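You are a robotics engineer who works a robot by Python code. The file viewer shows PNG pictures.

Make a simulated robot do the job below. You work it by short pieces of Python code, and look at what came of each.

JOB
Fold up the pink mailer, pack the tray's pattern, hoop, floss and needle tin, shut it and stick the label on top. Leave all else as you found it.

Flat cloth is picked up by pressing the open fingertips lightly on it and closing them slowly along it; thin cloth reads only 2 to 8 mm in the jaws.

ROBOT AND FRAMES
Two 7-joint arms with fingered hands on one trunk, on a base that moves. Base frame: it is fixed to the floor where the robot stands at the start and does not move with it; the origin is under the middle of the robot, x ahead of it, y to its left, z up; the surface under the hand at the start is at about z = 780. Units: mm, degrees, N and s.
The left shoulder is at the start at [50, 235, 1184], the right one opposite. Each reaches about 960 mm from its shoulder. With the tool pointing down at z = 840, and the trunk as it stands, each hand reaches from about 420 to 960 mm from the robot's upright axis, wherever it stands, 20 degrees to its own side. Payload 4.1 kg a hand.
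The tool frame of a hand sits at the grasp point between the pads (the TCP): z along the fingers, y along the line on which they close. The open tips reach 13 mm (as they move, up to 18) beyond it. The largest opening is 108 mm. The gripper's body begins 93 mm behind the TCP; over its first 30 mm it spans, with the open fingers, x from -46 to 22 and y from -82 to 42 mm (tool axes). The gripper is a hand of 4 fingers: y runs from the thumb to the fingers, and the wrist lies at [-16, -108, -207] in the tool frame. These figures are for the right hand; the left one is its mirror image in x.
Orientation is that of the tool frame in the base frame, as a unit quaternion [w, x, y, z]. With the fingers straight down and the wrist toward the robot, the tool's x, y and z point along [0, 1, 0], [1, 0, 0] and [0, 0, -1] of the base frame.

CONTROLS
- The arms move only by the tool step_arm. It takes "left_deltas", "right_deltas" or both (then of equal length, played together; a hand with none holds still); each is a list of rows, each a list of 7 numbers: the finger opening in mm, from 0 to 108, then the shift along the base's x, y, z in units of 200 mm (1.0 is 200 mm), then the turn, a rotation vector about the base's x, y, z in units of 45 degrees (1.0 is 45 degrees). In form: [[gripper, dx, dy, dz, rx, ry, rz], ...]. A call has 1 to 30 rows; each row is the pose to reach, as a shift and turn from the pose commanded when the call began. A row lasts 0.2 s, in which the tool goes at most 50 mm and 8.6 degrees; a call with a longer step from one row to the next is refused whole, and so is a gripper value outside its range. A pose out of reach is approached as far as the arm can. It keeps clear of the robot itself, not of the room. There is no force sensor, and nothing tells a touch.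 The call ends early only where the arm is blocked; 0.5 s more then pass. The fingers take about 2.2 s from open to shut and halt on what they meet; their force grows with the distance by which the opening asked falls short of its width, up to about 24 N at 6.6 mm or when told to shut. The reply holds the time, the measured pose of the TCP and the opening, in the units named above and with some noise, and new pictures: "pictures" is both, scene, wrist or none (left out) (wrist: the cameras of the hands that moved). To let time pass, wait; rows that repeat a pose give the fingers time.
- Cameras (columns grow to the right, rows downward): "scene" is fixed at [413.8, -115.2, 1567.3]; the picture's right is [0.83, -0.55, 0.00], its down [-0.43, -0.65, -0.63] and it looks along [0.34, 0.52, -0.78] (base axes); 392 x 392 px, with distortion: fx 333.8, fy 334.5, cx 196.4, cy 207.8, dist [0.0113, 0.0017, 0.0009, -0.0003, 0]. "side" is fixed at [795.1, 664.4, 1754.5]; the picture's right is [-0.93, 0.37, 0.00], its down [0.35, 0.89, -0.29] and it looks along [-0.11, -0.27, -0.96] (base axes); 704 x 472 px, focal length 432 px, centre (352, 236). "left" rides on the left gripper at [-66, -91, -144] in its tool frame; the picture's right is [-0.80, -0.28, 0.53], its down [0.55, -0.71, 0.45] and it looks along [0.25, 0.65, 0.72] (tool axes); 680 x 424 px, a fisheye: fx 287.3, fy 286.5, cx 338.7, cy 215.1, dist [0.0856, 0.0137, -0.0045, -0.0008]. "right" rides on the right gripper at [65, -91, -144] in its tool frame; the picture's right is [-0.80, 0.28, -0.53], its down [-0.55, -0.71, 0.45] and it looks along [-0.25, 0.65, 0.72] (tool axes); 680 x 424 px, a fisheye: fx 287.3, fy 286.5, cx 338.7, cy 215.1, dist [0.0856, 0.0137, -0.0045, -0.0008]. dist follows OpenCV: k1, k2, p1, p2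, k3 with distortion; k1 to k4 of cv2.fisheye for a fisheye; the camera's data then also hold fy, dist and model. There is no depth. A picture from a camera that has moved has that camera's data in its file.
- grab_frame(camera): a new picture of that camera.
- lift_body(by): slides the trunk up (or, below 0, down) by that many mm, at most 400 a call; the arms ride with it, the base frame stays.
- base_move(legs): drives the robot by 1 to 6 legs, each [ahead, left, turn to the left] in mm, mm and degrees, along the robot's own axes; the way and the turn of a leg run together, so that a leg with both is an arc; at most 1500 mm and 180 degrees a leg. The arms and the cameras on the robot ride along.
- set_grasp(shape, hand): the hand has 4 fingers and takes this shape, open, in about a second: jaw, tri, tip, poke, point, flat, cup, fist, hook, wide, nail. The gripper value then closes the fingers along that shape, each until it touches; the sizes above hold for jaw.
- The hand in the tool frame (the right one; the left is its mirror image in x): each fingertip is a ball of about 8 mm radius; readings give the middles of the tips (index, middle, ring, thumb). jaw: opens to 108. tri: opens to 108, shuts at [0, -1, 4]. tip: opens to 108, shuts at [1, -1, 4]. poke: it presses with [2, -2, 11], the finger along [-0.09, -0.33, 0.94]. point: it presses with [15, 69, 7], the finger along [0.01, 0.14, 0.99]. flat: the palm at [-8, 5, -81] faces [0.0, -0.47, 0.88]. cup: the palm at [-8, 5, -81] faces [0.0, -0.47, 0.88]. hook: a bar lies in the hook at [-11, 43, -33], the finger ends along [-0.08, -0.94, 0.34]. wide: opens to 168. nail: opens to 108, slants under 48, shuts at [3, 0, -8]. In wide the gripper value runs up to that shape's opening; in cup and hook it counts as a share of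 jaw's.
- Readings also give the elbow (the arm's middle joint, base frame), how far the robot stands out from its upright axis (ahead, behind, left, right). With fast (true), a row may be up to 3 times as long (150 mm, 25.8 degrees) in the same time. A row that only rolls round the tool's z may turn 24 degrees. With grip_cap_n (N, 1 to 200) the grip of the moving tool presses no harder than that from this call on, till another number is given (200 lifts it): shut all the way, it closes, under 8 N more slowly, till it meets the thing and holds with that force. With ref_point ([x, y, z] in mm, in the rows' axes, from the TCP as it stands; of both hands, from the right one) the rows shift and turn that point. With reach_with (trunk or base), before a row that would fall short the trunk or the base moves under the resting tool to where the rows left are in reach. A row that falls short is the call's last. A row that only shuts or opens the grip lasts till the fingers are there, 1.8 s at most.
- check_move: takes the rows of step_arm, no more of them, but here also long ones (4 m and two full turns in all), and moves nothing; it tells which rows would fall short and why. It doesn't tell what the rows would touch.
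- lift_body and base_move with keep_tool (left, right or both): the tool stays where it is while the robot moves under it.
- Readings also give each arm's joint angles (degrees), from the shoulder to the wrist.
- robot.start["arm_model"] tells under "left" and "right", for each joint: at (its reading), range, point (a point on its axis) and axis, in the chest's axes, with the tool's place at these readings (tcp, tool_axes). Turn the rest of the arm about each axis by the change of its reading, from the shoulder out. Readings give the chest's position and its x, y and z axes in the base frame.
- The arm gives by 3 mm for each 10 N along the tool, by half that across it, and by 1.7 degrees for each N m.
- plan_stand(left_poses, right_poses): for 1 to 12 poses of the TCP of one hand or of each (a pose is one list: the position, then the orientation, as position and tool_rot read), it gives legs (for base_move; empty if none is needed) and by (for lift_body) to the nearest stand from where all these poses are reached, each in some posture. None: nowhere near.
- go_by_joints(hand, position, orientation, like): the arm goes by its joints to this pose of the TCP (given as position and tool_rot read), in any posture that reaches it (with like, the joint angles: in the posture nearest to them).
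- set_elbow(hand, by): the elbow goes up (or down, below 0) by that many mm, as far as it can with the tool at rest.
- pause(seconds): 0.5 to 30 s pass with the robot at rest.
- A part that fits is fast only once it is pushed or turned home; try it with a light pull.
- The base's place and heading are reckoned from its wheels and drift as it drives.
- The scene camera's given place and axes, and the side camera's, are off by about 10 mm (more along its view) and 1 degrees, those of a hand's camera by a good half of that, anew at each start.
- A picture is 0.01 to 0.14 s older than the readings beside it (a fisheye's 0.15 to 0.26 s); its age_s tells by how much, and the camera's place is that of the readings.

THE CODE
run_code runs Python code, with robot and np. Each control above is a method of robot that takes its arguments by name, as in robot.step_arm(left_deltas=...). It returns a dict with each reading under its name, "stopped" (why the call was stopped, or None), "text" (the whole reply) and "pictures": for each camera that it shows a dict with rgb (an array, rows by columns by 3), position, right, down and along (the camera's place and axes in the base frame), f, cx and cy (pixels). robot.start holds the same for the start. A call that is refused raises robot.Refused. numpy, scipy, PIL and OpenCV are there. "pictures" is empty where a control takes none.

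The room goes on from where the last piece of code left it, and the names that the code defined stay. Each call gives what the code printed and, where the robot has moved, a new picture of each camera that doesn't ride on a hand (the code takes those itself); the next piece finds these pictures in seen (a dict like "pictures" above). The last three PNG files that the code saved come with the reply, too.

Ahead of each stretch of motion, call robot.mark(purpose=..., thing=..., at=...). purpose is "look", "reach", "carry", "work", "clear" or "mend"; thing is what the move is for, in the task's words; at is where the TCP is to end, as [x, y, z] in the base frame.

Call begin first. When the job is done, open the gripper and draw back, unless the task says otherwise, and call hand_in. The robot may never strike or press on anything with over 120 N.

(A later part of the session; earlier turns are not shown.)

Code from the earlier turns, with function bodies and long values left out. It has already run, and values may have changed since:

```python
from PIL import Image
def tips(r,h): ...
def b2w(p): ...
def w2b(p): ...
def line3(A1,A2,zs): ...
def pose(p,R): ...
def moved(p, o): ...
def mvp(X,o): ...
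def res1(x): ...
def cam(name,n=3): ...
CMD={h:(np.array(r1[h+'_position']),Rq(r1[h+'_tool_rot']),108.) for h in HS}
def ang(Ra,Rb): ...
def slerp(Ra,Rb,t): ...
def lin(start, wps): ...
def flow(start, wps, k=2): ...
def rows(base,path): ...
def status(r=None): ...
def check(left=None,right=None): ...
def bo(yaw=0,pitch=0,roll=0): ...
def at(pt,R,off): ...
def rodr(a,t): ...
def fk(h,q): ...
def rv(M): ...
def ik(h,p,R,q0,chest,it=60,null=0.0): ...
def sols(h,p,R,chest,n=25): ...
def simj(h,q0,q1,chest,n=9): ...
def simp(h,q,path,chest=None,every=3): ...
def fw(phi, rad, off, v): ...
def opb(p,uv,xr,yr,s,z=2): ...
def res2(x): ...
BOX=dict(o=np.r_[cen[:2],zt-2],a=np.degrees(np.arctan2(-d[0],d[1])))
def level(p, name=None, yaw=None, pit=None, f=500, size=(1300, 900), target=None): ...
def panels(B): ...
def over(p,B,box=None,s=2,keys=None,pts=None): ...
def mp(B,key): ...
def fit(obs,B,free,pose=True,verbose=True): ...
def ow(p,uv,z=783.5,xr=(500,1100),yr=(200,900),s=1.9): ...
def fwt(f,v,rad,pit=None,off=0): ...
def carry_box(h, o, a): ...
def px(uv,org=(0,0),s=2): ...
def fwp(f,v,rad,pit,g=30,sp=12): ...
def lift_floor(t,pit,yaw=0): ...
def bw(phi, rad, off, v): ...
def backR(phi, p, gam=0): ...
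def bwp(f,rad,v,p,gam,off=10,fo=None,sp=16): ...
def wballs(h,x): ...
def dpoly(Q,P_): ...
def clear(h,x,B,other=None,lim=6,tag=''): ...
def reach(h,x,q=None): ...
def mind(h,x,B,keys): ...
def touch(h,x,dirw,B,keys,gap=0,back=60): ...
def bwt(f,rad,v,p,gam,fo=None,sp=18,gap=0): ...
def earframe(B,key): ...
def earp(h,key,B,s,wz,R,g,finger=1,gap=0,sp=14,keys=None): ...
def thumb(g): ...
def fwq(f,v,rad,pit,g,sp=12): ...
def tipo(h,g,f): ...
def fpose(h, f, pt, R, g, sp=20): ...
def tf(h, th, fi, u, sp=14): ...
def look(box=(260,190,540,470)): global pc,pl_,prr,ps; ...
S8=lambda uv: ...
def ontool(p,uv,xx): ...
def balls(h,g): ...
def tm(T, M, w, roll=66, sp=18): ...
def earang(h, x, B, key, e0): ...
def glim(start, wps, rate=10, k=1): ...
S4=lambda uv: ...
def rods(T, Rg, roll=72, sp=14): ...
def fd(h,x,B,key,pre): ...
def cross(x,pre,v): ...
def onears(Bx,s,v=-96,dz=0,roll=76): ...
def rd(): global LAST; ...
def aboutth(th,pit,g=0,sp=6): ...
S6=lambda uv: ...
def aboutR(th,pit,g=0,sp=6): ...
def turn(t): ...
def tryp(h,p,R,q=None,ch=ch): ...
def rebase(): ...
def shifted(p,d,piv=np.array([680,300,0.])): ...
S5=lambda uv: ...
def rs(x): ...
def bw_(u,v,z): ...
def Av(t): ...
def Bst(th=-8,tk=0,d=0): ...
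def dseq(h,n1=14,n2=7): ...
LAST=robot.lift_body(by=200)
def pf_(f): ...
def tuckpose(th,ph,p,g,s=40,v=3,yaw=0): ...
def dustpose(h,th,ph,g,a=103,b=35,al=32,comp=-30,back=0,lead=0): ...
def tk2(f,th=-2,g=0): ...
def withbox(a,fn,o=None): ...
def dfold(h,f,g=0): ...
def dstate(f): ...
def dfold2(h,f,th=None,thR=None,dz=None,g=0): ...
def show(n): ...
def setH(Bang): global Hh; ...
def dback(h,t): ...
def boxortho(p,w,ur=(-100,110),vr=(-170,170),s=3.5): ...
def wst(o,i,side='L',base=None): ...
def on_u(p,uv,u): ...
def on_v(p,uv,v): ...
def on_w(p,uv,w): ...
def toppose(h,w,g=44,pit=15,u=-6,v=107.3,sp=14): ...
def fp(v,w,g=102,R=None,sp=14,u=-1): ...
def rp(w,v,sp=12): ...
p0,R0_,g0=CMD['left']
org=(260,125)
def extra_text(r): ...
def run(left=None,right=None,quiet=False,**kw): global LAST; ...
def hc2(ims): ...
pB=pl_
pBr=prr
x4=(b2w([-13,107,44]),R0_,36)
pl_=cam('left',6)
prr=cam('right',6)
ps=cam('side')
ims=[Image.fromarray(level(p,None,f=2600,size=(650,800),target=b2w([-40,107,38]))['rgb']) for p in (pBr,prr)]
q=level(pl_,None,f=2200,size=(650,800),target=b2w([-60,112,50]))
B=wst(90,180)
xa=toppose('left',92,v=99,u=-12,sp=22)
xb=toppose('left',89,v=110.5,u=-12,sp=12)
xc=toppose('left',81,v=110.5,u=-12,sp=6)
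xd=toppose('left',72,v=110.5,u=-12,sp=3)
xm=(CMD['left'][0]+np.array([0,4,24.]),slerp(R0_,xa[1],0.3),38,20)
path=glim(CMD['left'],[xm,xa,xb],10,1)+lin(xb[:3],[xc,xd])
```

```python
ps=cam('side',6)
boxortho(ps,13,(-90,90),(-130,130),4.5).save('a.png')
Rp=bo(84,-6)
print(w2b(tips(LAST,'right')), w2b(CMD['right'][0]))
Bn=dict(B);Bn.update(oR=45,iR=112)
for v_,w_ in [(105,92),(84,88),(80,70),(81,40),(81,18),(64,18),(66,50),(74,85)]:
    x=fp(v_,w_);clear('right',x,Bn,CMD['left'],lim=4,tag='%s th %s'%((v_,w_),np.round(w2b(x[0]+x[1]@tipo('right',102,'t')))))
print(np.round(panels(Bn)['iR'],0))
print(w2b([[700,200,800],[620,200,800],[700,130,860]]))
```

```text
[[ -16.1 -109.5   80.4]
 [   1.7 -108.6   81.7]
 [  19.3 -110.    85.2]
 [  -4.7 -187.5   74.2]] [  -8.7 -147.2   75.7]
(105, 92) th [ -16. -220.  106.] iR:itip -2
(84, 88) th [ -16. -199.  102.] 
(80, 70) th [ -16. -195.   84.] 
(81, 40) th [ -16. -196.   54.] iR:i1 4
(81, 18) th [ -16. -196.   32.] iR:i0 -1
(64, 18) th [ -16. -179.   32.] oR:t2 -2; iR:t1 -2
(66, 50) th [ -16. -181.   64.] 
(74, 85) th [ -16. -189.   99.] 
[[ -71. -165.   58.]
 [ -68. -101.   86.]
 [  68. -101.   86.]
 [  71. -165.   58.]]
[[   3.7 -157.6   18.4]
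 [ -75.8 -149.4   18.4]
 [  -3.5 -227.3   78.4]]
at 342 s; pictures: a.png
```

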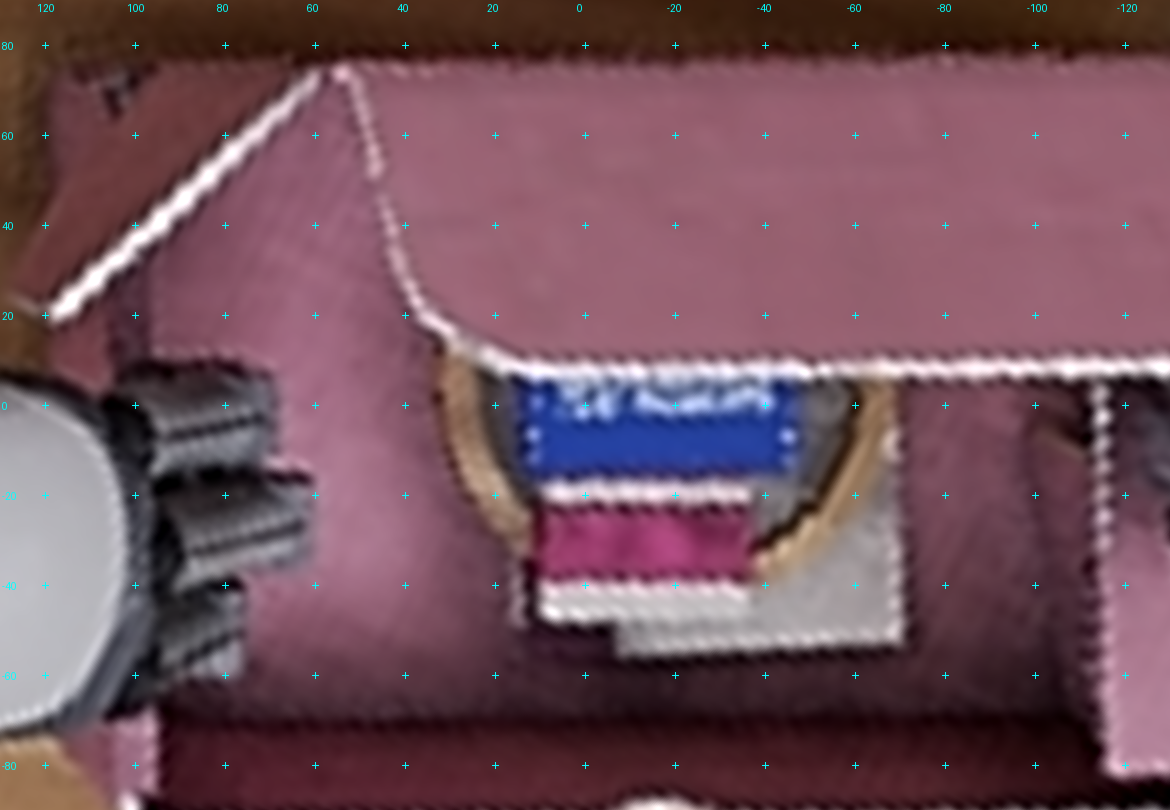

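```python
wps=[rp(84,108,4),fp(92,97,g=84,sp=12),fp(80,84,sp=16),fp(81,45,sp=22),fp(81,15,sp=14)]
path=glim(CMD['right'],wps,10,1)+lin(wps[-1][:3],[fp(76,15,sp=5),fp(61,15,sp=4)])
wps2=[fp(68,22,sp=10),fp(72,60,sp=22),tf('right',(180,62),(76,96),-12,20)]
path2=glim(path[-1],wps2,10,1)
for i,x in enumerate(path+path2): clear('right',x,Bn,CMD['left'],lim=1,tag='%d %s th %s g%.0f'%(i,np.round(w2b(x[0]+x[1]@tipo('right',x[2],'m'))),np.round(w2b(x[0]+x[1]@tipo('right',x[2],'t'))),x[2]))
check(right=path+path2)
```

```text
0 [   2. -109.   78.] th [  -5. -185.   72.] g62 iR:m2 -9
1 [   2. -108.   81.] th [  -5. -185.   75.] g62 iR:mtip -8
2 [   1. -107.   85.] th [  -5. -184.   79.] g62 iR:mtip -7
3 [   0. -102.   89.] th [  -8. -187.   88.] g69 iR:itip -6
4 [ -0. -97.  93.] th [ -12. -188.   98.] g77 iR:mtip -1
5 [ -0. -92.  94.] th [ -15. -190.  106.] g84 
6 [ -1. -86.  90.] th [ -16. -192.  103.] g93 
7 [ -1. -80.  81.] th [ -16. -196.   95.] g102 
8 [ -1. -80.  64.] th [ -16. -196.   79.] g102 
9 [ -1. -81.  47.] th [ -16. -196.   61.] g102 
10 [ -1. -81.  35.] th [ -16. -196.   49.] g102 
11 [ -1. -81.  25.] th [ -16. -196.   39.] g102 iR:i0 -1
12 [ -1. -81.  15.] th [ -16. -196.   29.] g102 iR:i0 -3
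13 [ -1. -76.  15.] th [ -16. -191.   29.] g102 iR:i0 1
14 [ -1. -72.  15.] th [ -16. -187.   29.] g102 
15 [ -1. -69.  15.] th [ -16. -184.   29.] g102 iR:t1 0
16 [ -1. -65.  15.] th [ -16. -180.   29.] g102 oR:t2 -1; iR:t1 -3
17 [ -1. -61.  15.] th [ -16. -176.   29.] g102 oR:t2 -5; iR:t1 -6
18 [ -1. -67.  25.] th [ -16. -182.   39.] g102 
19 [ -1. -70.  41.] th [ -16. -185.   55.] g102 
20 [ -1. -72.  56.] th [ -16. -187.   70.] g102 
21 [ -1. -72.  69.] th [ -14. -186.   71.] g100 
22 [ -2. -72.  78.] th [ -11. -185.   67.] g98 
23 [ -2. -74.  86.] th [  -8. -183.   65.] g96 
24 [ -2. -75.  94.] th [  -6. -180.   62.] g94 
25 rows: every row is in reach
right fingertips at the last pose, as now bent (base frame): [[669.0, 263.0, 871.0], [688.0, 266.0, 872.0], [705.0, 266.0, 876.0], [690.0, 191.0, 849.0]]
at 342 s; pictures: scene, side
```

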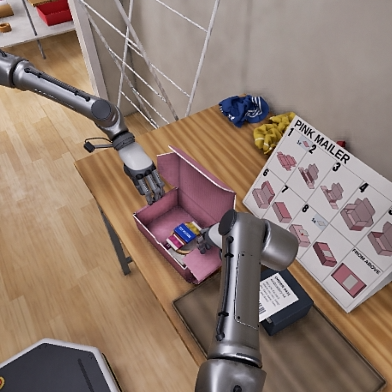

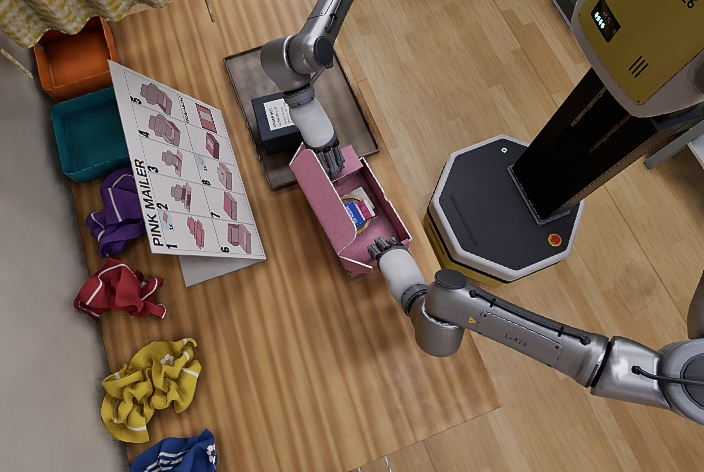

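```python
robot.mark(purpose='mend',thing='hoop: nudge it clear of the right inner wall',at=path[-1][0].tolist())
if run(right=path):
    print(w2b(tips(LAST,'right')))
    robot.mark(purpose='reach',thing="mailer's right side wall",at=path2[-1][0].tolist())
    run(right=path2)
look()
over(ps,Bn,(260,125,430,315),5,keys=['F','lid','oL','oR','iR']).save('a.png')
boxortho(ps,15,(-90,90),(-130,130),4.5).save('b.png')
level(pl_,'c.png',f=1500,size=(1200,800),target=b2w([-10,-80,45]))
```

```text
TEXT> ['stopped in row 12 (right hand): the arm was blocked; the commanded pose is now the measured one']
STOP stopped in row 12 (right hand): the arm was blocked; the commanded pose is now the measured one time_s: 345.0
left_position: [657.9, 494.3, 859.5]
left_tool_rot: [0.145, 0.988, 0.051, 0.014]
left_finger_gap: 43.6
left_shape: jaw
left_fingertips: [[-9.0, 29.9, 3.6], [9.4, 29.9, 4.1], [28.1, 29.4, -0.1], [2.0, -29.5, 3.0]]
left_joint angles: [60.2, 59.8, -77.6, 96.7, 130.8, -33.3, -69.4]
left_elbow: [407.8, 840.0, 1194.3]
right_position: [684.8, 224.6, 855.3]
right_tool_rot: [0.014, -0.007, 1.0, -0.006]
right_finger_gap: 101.5
right_shape: wide
right_fingertips: [[8.9, 56.2, 5.0], [-10.9, 62.1, 5.9], [-27.4, 56.6, 0.1], [-6.7, -57.3, 2.2]]
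right_joint angles: [52.5, 43.6, -58.1, 94.3, 88.8, -59.3, -42.0]
right_elbow: [432.3, -103.4, 1108.7]
right joints allow a turn about the tool's z of: [160.0, -150.0]
trunk travel left (down, up): [-760.0, 180.0]
robot x, y, heading: [52.9, 336.0, -0.1]
stands out: [696.0, 289.0, 582.0, 514.0]
chest position: [57.9, 334.5, 1250.8]
chest axes: [[1.0, -0.0014, -0.0051], [0.0014, 1.0, -0.0005], [0.0051, 0.0005, 1.0]]
stopped in row 12 (right hand): the arm was blocked; the commanded pose is now the measured one
left pos [657.9 494.3 859.5] box [ -7.9 139.4  77.9] err [4.6 0.1 9.6] rot [-1.7 -0.9  0.1] gap 43.6 q [60, 60, -78, 97, 131, -33, -69]
right pos [684.8 224.6 855.3] box [  -8.8 -131.6   73.7] err [  9.6 -12.9  48.6] rot [ 5.3 -1.6  1. ] gap 101.5 q [52, 44, -58, 94, 89, -59, -42]
at 345 s; pictures: scene, side, a.png, b.png, c.png
```

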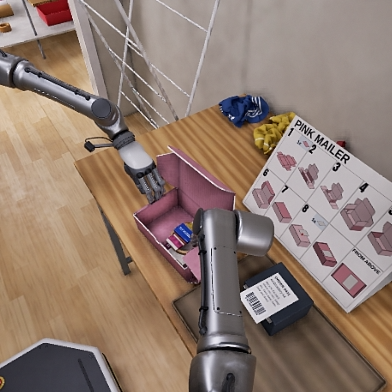

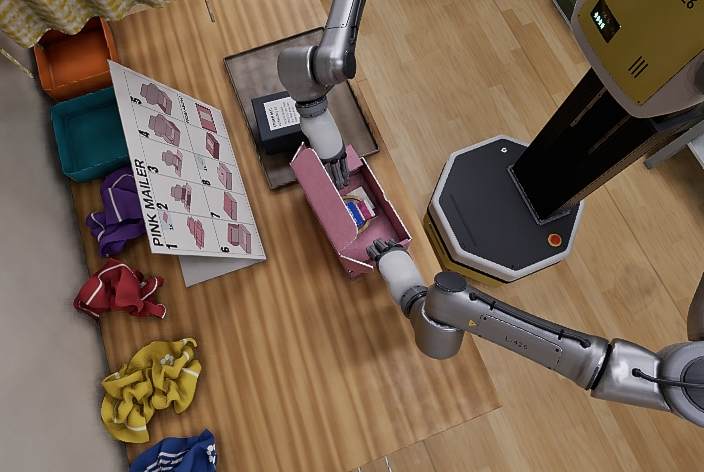

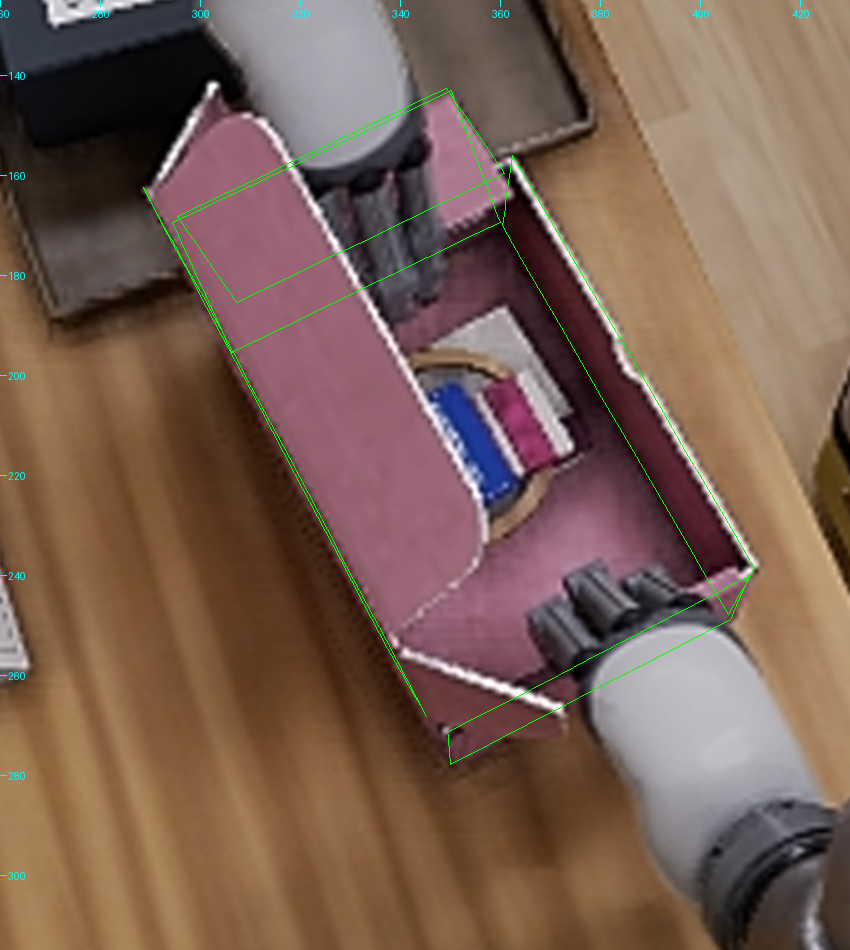

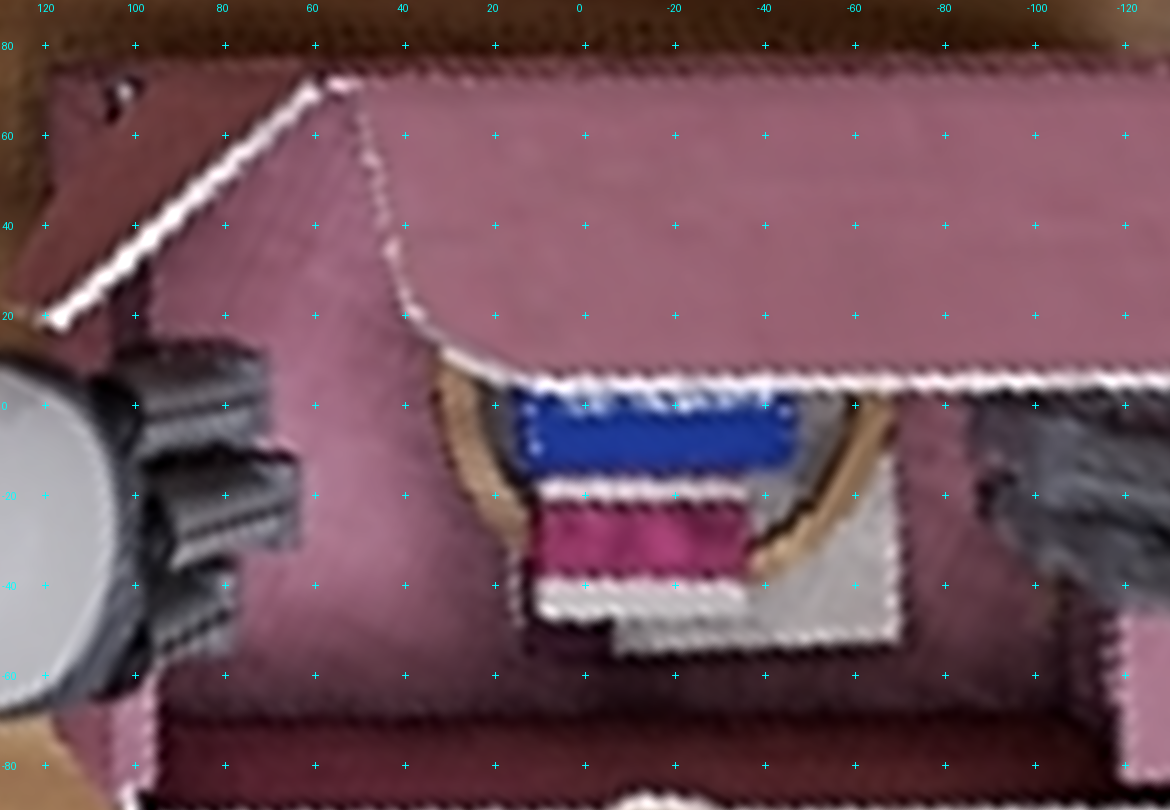

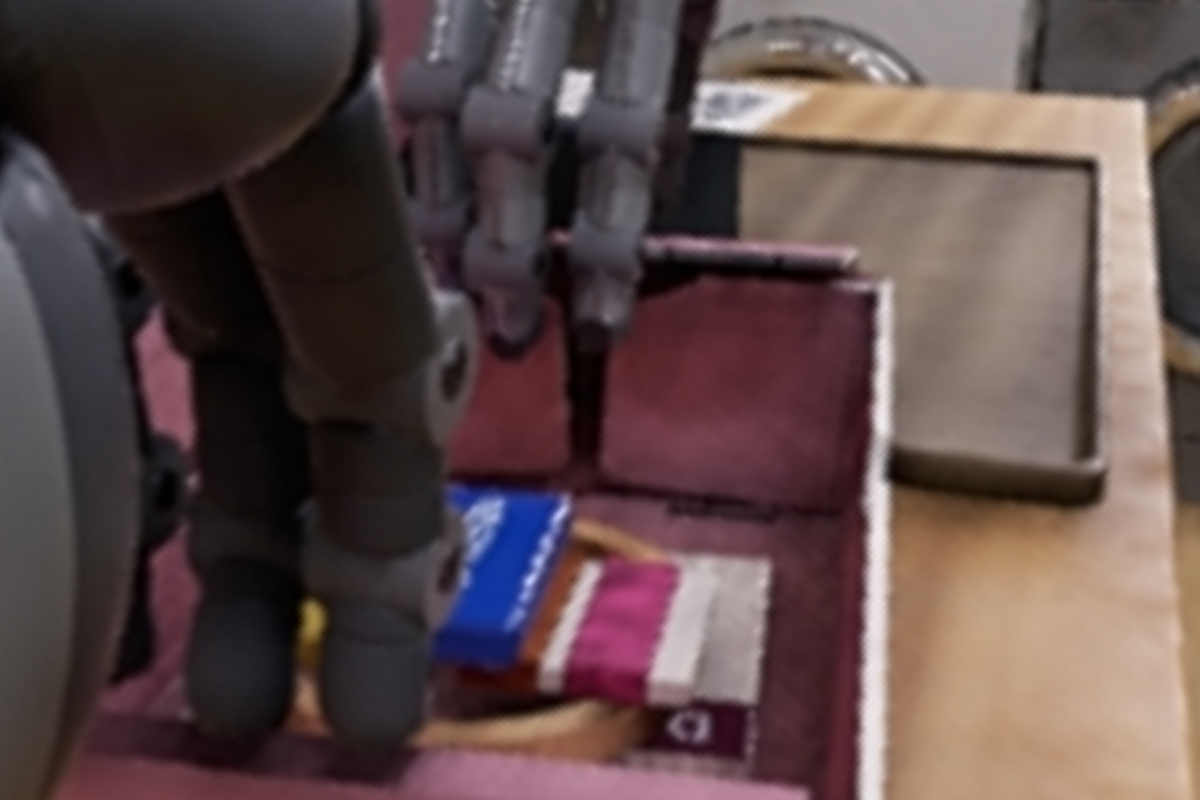

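```python
rebase();CMD['right']=(CMD['right'][0],CMD['right'][1],102)
print(w2b(tips(LAST,'right')),w2b(tips(LAST,'left')))
prr=cam('right',6);pl_=cam('left',6)
q=level(prr,'a.png',f=800,size=(1200,900),target=b2w([-20,-110,70]))
q2=level(pl_,None,f=1500,size=(1200,800),target=b2w([-10,-80,45]))
obs=[(ps,('F',1),px((513,160),org,5)),(ps,('F',2),px((755,567),org,5)),(ps,('lid',1),px((154,194),org,5)),(ps,('lid',2),px((396,643),org,5)),
     (ps,('iR',1),px((514,197),org,5)),(ps,('iR',0),px((448,95),org,5)),(q2,('iR',1),np.array([856,258.])),(q2,('F',1),np.array([886,281.]))]
b=fit(obs,Bn,['oR','iR','lid'],pose=False)
print(np.round(panels(b)['iR']))
over(q,b,(0,0,1200,900),1,keys=['oR','iR','F','dR']).save('b.png')
clear('right',CMD['right'],b,CMD['left'],lim=10)
```

```text
[[ -12.6  -74.9   67.8]
 [   7.7  -70.8   67.3]
 [  23.5  -77.7   73.7]
 [  -7.2 -189.3   72.4]] [[-16.9 109.7  82.9]
 [  1.5 109.6  82.7]
 [ 20.2 111.4  86.8]
 [ -5.8 166.8  66.6]]
{'o': array([680.1, 356.4, 781.6]), 'a': np.float64(5.9022335809222)} {'F': 86.3, 'B': 86.1, 'eFL': 90.0, 'eFR': 85.8, 'eBL': 90.0, 'lid': 0.6, 'oL': 90.0, 'iL': 180.0, 'eBR': 84.2, 'oR': 51.4, 'iR': 113.4, 'tuck': 51.0, 'dL': 48.0, 'dR': 48.0} 
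res [-0.3 -1.9 -0.   0.6 -1.  -4.2  0.1  0.2  0.3 -1.3  2.4 -0.2 -3.3  0.5 -0.1 -1.7]
[[ -71. -158.   64.]
 [ -68.  -91.   82.]
 [  68.  -91.   82.]
 [  71. -158.   64.]]
 dR:palm 4; iR:i2 5
at 345 s; pictures: a.png, b.png
```

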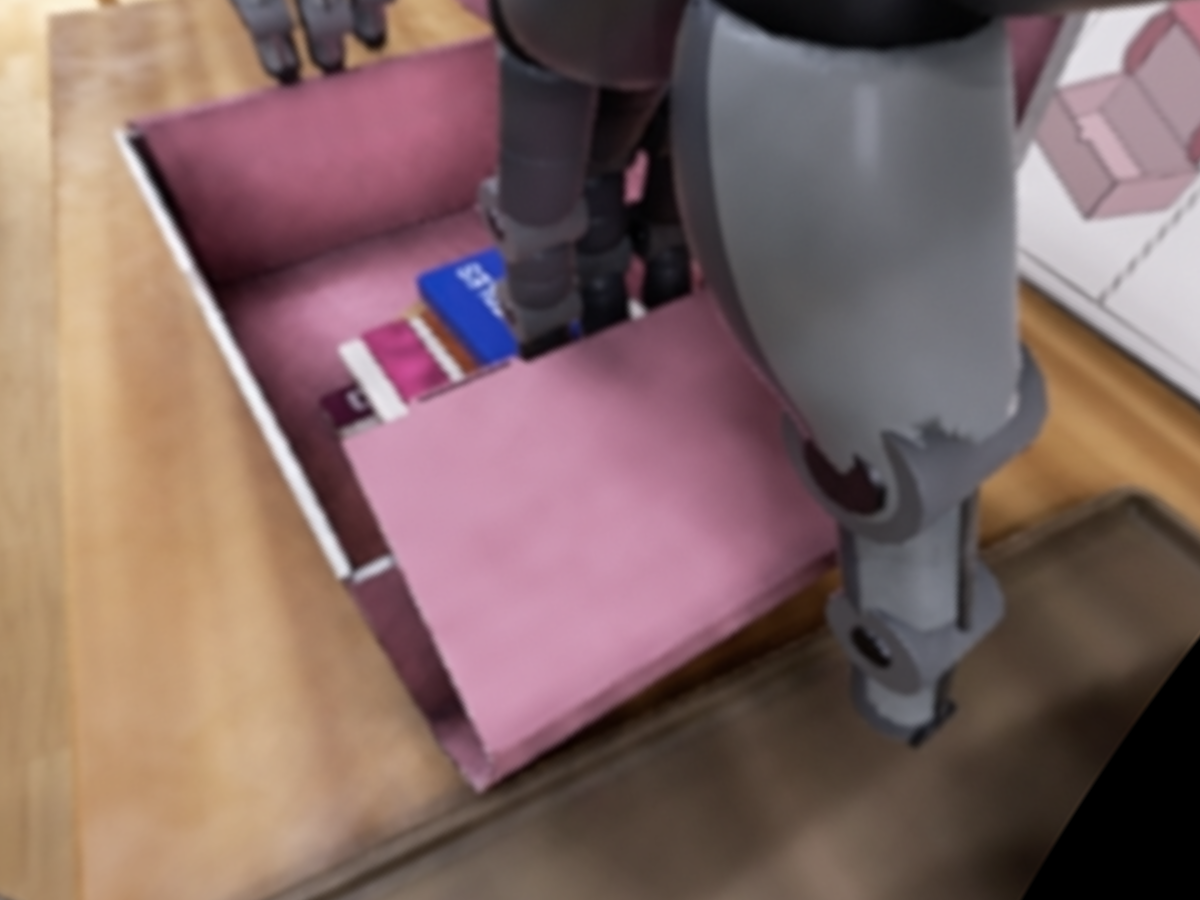

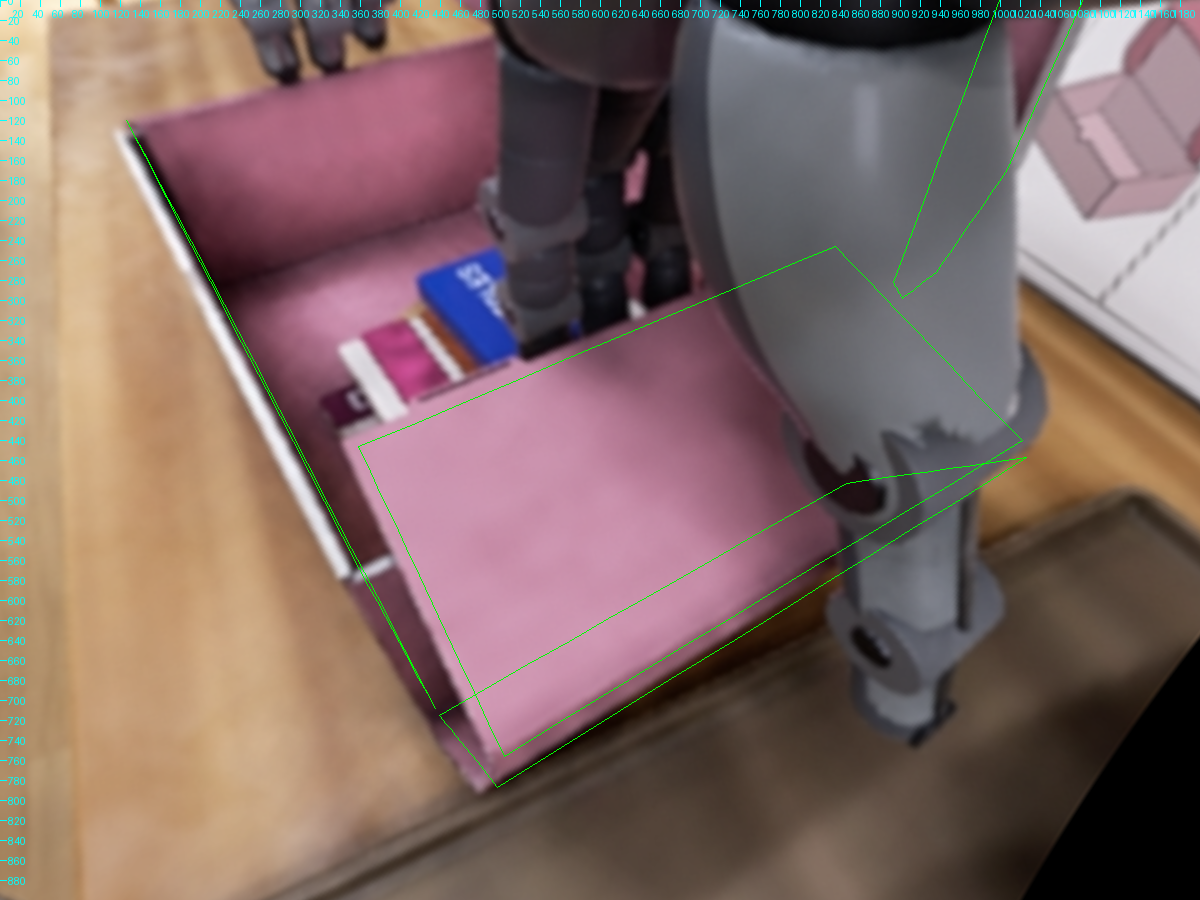

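```python
Bn=dict(b);B=dict(b)
def mind_(h,x,B_,keys):
    Q,r,nm=wballs(h,x);Qb=w2b(Q);P_=panels(B_);out={}
    for k in keys:
        d=dpoly(Qb,P_[k])-r-1.2;i=d.argmin();out[k]=(round(d[i]),nm[i])
    return out
for yaw,pit,roll,g,f,u in [(90,-20,0,102,'m',2),(90,-20,12,102,'i',0),(90,-20,-12,102,'i',0),(80,-20,-10,102,'m',2),(75,-20,0,102,'m',2),(75,-25,-8,90,'m',2),(70,-20,-8,102,'m',2),(70,-16,-8,80,'m',2)]:
    R_=bo(yaw,pit,roll);print((yaw,pit,roll,g,f),np.round(w2b(fpose('right',f,[u,-80,15],R_,g)[0]+np.array([tipo('right',g,k) for k in 'imrt'])@R_.T)).tolist())
    for v_,w_ in [(80,15),(61,15),(74,40)]:
        print('    ',mind_('right',fpose('right',f,[u,-v_,w_],R_,g),Bn,['iR','oR','dR','tuck','F']))
```

```text
(90, -20, 0, 102, 'm') [[-17.0, -81.0, 15.0], [2.0, -80.0, 15.0], [20.0, -79.0, 19.0], [-1.0, -189.0, 57.0]]
     {'iR': (4, 'i0'), 'oR': (16, 't2'), 'dR': (-1, 'flange'), 'tuck': (20, 'wrist'), 'F': (49, 'itip')}
     {'iR': (-1, 't2'), 'oR': (0, 't2'), 'dR': (3, 'flange'), 'tuck': (6, 'wrist'), 'F': (49, 'itip')}
     {'iR': (10, 'i1'), 'oR': (25, 'ttip'), 'dR': (12, 'palm'), 'tuck': (22, 'flange'), 'F': (50, 'itip')}
(90, -20, 12, 102, 'i') [[-0.0, -80.0, 15.0], [19.0, -79.0, 11.0], [37.0, -78.0, 11.0], [24.0, -188.0, 52.0]]
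     {'iR': (6, 'i0'), 'oR': (13, 't2'), 'dR': (-21, 'flange'), 'tuck': (10, 'wrist'), 'F': (66, 'itip')}
     {'iR': (-5, 't2'), 'oR': (-3, 't2'), 'dR': (-36, 'flange'), 'tuck': (-8, 'wrist'), 'F': (66, 'itip')}
     {'iR': (11, 'i1'), 'oR': (21, 'ttip'), 'dR': (-18, 'palm'), 'tuck': (2, 'flange'), 'F': (67, 'itip')}
(90, -20, -12, 102, 'i') [[-0.0, -80.0, 15.0], [19.0, -79.0, 19.0], [35.0, -78.0, 26.0], [7.0, -188.0, 59.0]]
     {'iR': (6, 'i0'), 'oR': (16, 't2'), 'dR': (19, 'palm'), 'tuck': (43, 'wrist'), 'F': (54, 'i0')}
     {'iR': (-1, 't2'), 'oR': (0, 't2'), 'dR': (24, 'flange'), 'tuck': (31, 'wrist'), 'F': (54, 'i0')}
     {'iR': (11, 'i1'), 'oR': (25, 'ttip'), 'dR': (26, 'palm'), 'tuck': (40, 'flange'), 'F': (60, 'i1')}
(80, -20, -10, 102, 'm') [[-17.0, -78.0, 12.0], [2.0, -80.0, 15.0], [19.0, -82.0, 22.0], [-27.0, -186.0, 56.0]]
     {'iR': (9, 'i0'), 'oR': (12, 't2'), 'dR': (38, 'palm'), 'tuck': (55, 'wrist'), 'F': (41, 'i0')}
     {'iR': (-5, 't2'), 'oR': (-4, 't2'), 'dR': (44, 'flange'), 'tuck': (44, 'wrist'), 'F': (41, 'i0')}
     {'iR': (14, 'i1'), 'oR': (21, 'ttip'), 'dR': (42, 'palm'), 'tuck': (56, 'flange'), 'F': (45, 'i1')}
(75, -20, 0, 102, 'm') [[-17.0, -76.0, 15.0], [2.0, -80.0, 15.0], [20.0, -83.0, 19.0], [-30.0, -185.0, 57.0]]
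     {'iR': (6, 'r0'), 'oR': (12, 't2'), 'dR': (14, 'flange'), 'tuck': (33, 'wrist'), 'F': (49, 'itip')}
     {'iR': (-5, 't2'), 'oR': (-3, 'ttip'), 'dR': (18, 'flange'), 'tuck': (20, 'wrist'), 'F': (49, 'itip')}
     {'iR': (14, 'r1'), 'oR': (22, 'ttip'), 'dR': (20, 'palm'), 'tuck': (34, 'flange'), 'F': (51, 'itip')}
(75, -25, -8, 90, 'm') [[-16.0, -76.0, 13.0], [2.0, -80.0, 15.0], [19.0, -83.0, 21.0], [-33.0, -169.0, 60.0]]
     {'iR': (-2, 't2'), 'oR': (0, 'ttip'), 'dR': (40, 'flange'), 'tuck': (32, 'wrist'), 'F': (47, 'i0')}
     {'iR': (-10, 't2'), 'oR': (0, 'ttip'), 'dR': (49, 'flange'), 'tuck': (25, 'wrist'), 'F': (39, 't1')}
     {'iR': (12, 'ttip'), 'oR': (18, 'ttip'), 'dR': (48, 'palm'), 'tuck': (36, 'wrist'), 'F': (50, 'i1')}
(70, -20, -8, 102, 'm') [[-16.0, -74.0, 13.0], [2.0, -80.0, 15.0], [19.0, -85.0, 21.0], [-44.0, -180.0, 56.0]]
     {'iR': (5, 't2'), 'oR': (7, 't2'), 'dR': (40, 'palm'), 'tuck': (54, 'wrist'), 'F': (45, 'i0')}
     {'iR': (-8, 't2'), 'oR': (-8, 'ttip'), 'dR': (49, 'flange'), 'tuck': (45, 'wrist'), 'F': (34, 't1')}
     {'iR': (14, 'ttip'), 'oR': (18, 'ttip'), 'dR': (44, 'palm'), 'tuck': (56, 'wrist'), 'F': (48, 'i1')}
(70, -16, -8, 80, 'm') [[-16.0, -74.0, 12.0], [2.0, -80.0, 15.0], [19.0, -84.0, 21.0], [-37.0, -163.0, 42.0]]
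     {'iR': (-9, 't2'), 'oR': (-9, 't2'), 'dR': (39, 'palm'), 'tuck': (59, 'wrist'), 'F': (41, 't1')}
     {'iR': (-6, 't2'), 'oR': (-6, 'ttip'), 'dR': (47, 'flange'), 'tuck': (48, 'wrist'), 'F': (30, 't1')}
     {'iR': (-7, 'ttip'), 'oR': (1, 'ttip'), 'dR': (43, 'palm'), 'tuck': (58, 'wrist'), 'F': (46, 't1')}
at 345 s; pictures: none, as the robot has not moved
```

```python
for yaw,pit,roll,g,f,u in [(82,-24,-8,110,'m',4),(82,-28,-8,110,'m',4),(82,-28,-8,120,'m',4),(82,-32,-8,108,'m',4),(82,-26,-8,102,'m',4)]:
    R_=bo(yaw,pit,roll);print((yaw,pit,roll,g,f),np.round(w2b(fpose('right',f,[u,-80,15],R_,g)[0]+np.array([tipo('right',g,k) for k in 'imrt'])@R_.T)).tolist())
    for v_,w_ in [(79,15),(62,15),(74,35),(70,55)]:
        x=fpose('right',f,[u,-v_,w_],R_,g)
        Q,r,nm=wballs('right',x);Qb=w2b(Q)
        # tin: u -16..26, v -45..15 (+ shift), w 27..39
        sh=13 if v_==62 else 0
        d=np.linalg.norm(np.maximum(np.maximum(np.array([-50,-45+sh,17])-Qb,Qb-np.array([26,15+sh,39])),0),axis=1)-r
        print('    ',mind_('right',x,Bn,['iR','oR','dR','tuck']),'tin',round(d.min()),nm[d.argmin()])
    clear('right',fpose('right',f,[u,-62,15],R_,g),Bn,CMD['left'],lim=-50)
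    simp('right',np.array(LAST['right_joint angles']),lin(CMD['right'],[fpose('right',f,[u,-62,15],R_,g)]),every=100)
```

```text
(82, -24, -8, 110, 'm') [[-15.0, -78.0, 13.0], [4.0, -80.0, 15.0], [21.0, -81.0, 21.0], [-22.0, -191.0, 67.0]]
     {'iR': (10, 'i0'), 'oR': (19, 't2'), 'dR': (32, 'flange'), 'tuck': (37, 'wrist')} tin 10 m1
     {'iR': (4, 't2'), 'oR': (7, 'ttip'), 'dR': (37, 'flange'), 'tuck': (28, 'wrist')} tin 6 m1
     {'iR': (14, 'i1'), 'oR': (29, 'ttip'), 'dR': (37, 'palm'), 'tuck': (39, 'wrist')} tin 13 m2
     {'iR': (16, 'i1'), 'oR': (44, 'ttip'), 'dR': (45, 'palm'), 'tuck': (36, 'flange')} tin 19 itip
 
0 [54, 42, -62, 96, 81, -60, -35] e0.000 mg 48 elbow [ 441.5  -93.6 1109.8]
3 [58, 37, -73, 97, 62, -67, -16] e0.000 mg 47 elbow [ 464.4  -53.5 1111.7]
(82, -28, -8, 110, 'm') [[-15.0, -78.0, 13.0], [4.0, -80.0, 15.0], [21.0, -81.0, 21.0], [-22.0, -187.0, 74.0]]
     {'iR': (15, 'i0'), 'oR': (21, 't2'), 'dR': (36, 'flange'), 'tuck': (26, 'wrist')} tin 8 m1
     {'iR': (6, 'ttip'), 'oR': (10, 'ttip'), 'dR': (44, 'flange'), 'tuck': (20, 'wrist')} tin 5 m1
     {'iR': (17, 'i1'), 'oR': (33, 'ttip'), 'dR': (44, 'palm'), 'tuck': (31, 'wrist')} tin 11 m2
     {'iR': (18, 'i1'), 'oR': (50, 'ttip'), 'dR': (51, 'palm'), 'tuck': (29, 'flange')} tin 19 itip
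 
0 [55, 42, -63, 96, 81, -60, -34] e0.000 mg 48 elbow [ 443.8  -91.7 1111.9]
3 [61, 35, -76, 97, 62, -70, -14] e0.000 mg 45 elbow [ 473.7  -40.3 1119.6]
(82, -28, -8, 120, 'm') [[-15.0, -78.0, 12.0], [4.0, -80.0, 15.0], [21.0, -80.0, 21.0], [-24.0, -196.0, 78.0]]
     {'iR': (11, 'i0'), 'oR': (28, 't2'), 'dR': (34, 'flange'), 'tuck': (30, 'wrist')} tin 10 m1
     {'iR': (14, 't2'), 'oR': (18, 'ttip'), 'dR': (41, 'flange'), 'tuck': (22, 'wrist')} tin 6 m1
     {'iR': (15, 'i1'), 'oR': (41, 'ttip'), 'dR': (40, 'palm'), 'tuck': (33, 'wrist')} tin 13 m2
     {'iR': (17, 'i1'), 'oR': (57, 'ttip'), 'dR': (47, 'palm'), 'tuck': (32, 'flange')} tin 18 itip
 
0 [54, 42, -63, 96, 81, -60, -34] e0.000 mg 48 elbow [ 443.2  -92.6 1111.9]
3 [60, 36, -76, 97, 62, -70, -14] e0.000 mg 45 elbow [ 471.6  -44.9 1119.2]
(82, -32, -8, 108, 'm') [[-15.0, -78.0, 13.0], [4.0, -80.0, 15.0], [21.0, -80.0, 21.0], [-23.0, -181.0, 81.0]]
     {'iR': (18, 't2'), 'oR': (21, 'ttip'), 'dR': (43, 'flange'), 'tuck': (17, 'wrist')} tin 4 m1
     {'iR': (9, 'ttip'), 'oR': (14, 'ttip'), 'dR': (53, 'flange'), 'tuck': (14, 'wrist')} tin 2 m1
     {'iR': (20, 'i1'), 'oR': (37, 'ttip'), 'dR': (52, 'palm'), 'tuck': (24, 'wrist')} tin 10 m2
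     {'iR': (19, 'r2'), 'oR': (55, 'ttip'), 'dR': (52, 't2'), 'tuck': (23, 'flange')} tin 19 itip
 
0 [55, 42, -62, 96, 82, -60, -35] e0.000 mg 48 elbow [ 443.7  -92.2 1112.3]
4 [63, 33, -78, 95, 62, -73, -11] e0.000 mg 42 elbow [ 483.   -25.  1127.8]
(82, -26, -8, 102, 'm') [[-15.0, -78.0, 13.0], [4.0, -80.0, 15.0], [21.0, -81.0, 21.0], [-21.0, -182.0, 67.0]]
     {'iR': (11, 't2'), 'oR': (13, 't2'), 'dR': (34, 'flange'), 'tuck': (29, 'wrist')} tin 6 m1
     {'iR': (-2, 'ttip'), 'oR': (1, 'ttip'), 'dR': (42, 'flange'), 'tuck': (21, 'wrist')} tin 3 m1
     {'iR': (18, 'i1'), 'oR': (24, 'ttip'), 'dR': (42, 'palm'), 'tuck': (32, 'wrist')} tin 11 m2
     {'iR': (19, 'r2'), 'oR': (42, 'ttip'), 'dR': (50, 'palm'), 'tuck': (30, 'flange')} tin 19 itip
 
0 [54, 42, -63, 96, 81, -60, -34] e0.000 mg 48 elbow [ 443.   -91.9 1110.6]
3 [60, 35, -75, 97, 62, -68, -15] e0.000 mg 47 elbow [ 470.2  -43.6 1114.7]
at 345 s; pictures: none, as the robot has not moved
```

```python
Rp=bo(82,-27,-8)
f_=lambda v,w,sp:fp(v,w,g=114,R=Rp,sp=sp,u=9)
wps=[f_(68,52,7),f_(74,30,10),f_(79,16,7)]
path=glim(CMD['right'],wps,10,1)+lin(wps[-1][:3],[f_(74,16,5),f_(61,16,3.5)])
for i,x in enumerate(path): print(i,np.round(w2b(x[0]+x[1]@tipo('right',x[2],'m'))),mind_('right',x,Bn,['iR','oR','dR','tuck']))
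pl2=lin(CMD['left'],[toppose('left',72.5,v=110.5,u=-7,sp=3)])
robot.mark(purpose='mend',thing='hoop: nudge it clear of the right inner wall',at=path[-1][0].tolist())
run(left=pl2,right=path)
print(w2b(tips(LAST,'right')))
look()
over(ps,Bn,(260,125,430,315),5,keys=['F','lid','oL','oR','iR']).save('a.png')
boxortho(ps,15,(-90,90),(-130,130),4.5).save('b.png')
level(pl_,'c.png',f=1500,size=(1200,800),target=b2w([-10,-80,45]))
```

```text
0 [  7. -71.  65.] {'iR': (8, 'i2'), 'oR': (29, 'ttip'), 'dR': (10, 'palm'), 'tuck': (57, 'palm')}
1 [  8. -70.  60.] {'iR': (11, 'i1'), 'oR': (34, 'ttip'), 'dR': (20, 'palm'), 'tuck': (46, 'flange')}
2 [  8. -68.  56.] {'iR': (15, 'i1'), 'oR': (40, 'ttip'), 'dR': (33, 'palm'), 'tuck': (36, 'flange')}
3 [  9. -69.  50.] {'iR': (19, 'i1'), 'oR': (46, 'ttip'), 'dR': (44, 'palm'), 'tuck': (27, 'flange')}
4 [  9. -70.  45.] {'iR': (18, 'i1'), 'oR': (42, 'ttip'), 'dR': (42, 'palm'), 'tuck': (29, 'flange')}
5 [  9. -72.  37.] {'iR': (17, 'i1'), 'oR': (36, 'ttip'), 'dR': (39, 'palm'), 'tuck': (30, 'wrist')}
6 [  9. -74.  31.] {'iR': (17, 'i0'), 'oR': (32, 'ttip'), 'dR': (36, 'palm'), 'tuck': (28, 'wrist')}
7 [  9. -76.  25.] {'iR': (14, 'i0'), 'oR': (29, 'ttip'), 'dR': (34, 'palm'), 'tuck': (27, 'wrist')}
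8 [  9. -77.  21.] {'iR': (13, 'i0'), 'oR': (27, 't2'), 'dR': (32, 'palm'), 'tuck': (27, 'wrist')}
9 [  9. -79.  16.] {'iR': (12, 'i0'), 'oR': (24, 't2'), 'dR': (30, 'flange'), 'tuck': (26, 'wrist')}
10 [  9. -74.  16.] {'iR': (17, 'i0'), 'oR': (21, 't2'), 'dR': (32, 'flange'), 'tuck': (24, 'wrist')}
11 [  9. -71.  16.] {'iR': (16, 't2'), 'oR': (19, 't2'), 'dR': (33, 'flange'), 'tuck': (22, 'wrist')}
12 [  9. -68.  16.] {'iR': (13, 't2'), 'oR': (17, 'ttip'), 'dR': (35, 'flange'), 'tuck': (20, 'wrist')}
13 [  9. -64.  16.] {'iR': (11, 't2'), 'oR': (14, 'ttip'), 'dR': (36, 'flange'), 'tuck': (19, 'wrist')}
14 [  9. -61.  16.] {'iR': (9, 'ttip'), 'oR': (12, 'ttip'), 'dR': (38, 'flange'), 'tuck': (18, 'wrist')}
left pos [655.4 494.2 858.5] box [-10.4 139.6  76.9] err [-2.8 -0.5  8.1] rot [-0.9 -0.5 -0.1] gap 44.2 q [60, 59, -78, 96, 130, -34, -69]
right pos [677.5 239.7 830.1] box [ -14.6 -115.8   48.5] err [-1.5 -0.5  3.3] rot [-0.8 -0.2 -0.3] gap 113.0 q [60, 35, -73, 96, 61, -71, -15]
[[ -11.   -60.3   15.8]
 [   7.8  -61.9   18. ]
 [  25.8  -62.5   23.3]
 [ -19.  -173.    78.3]]
at 349 s; pictures: scene, side, a.png, b.png, c.png
```

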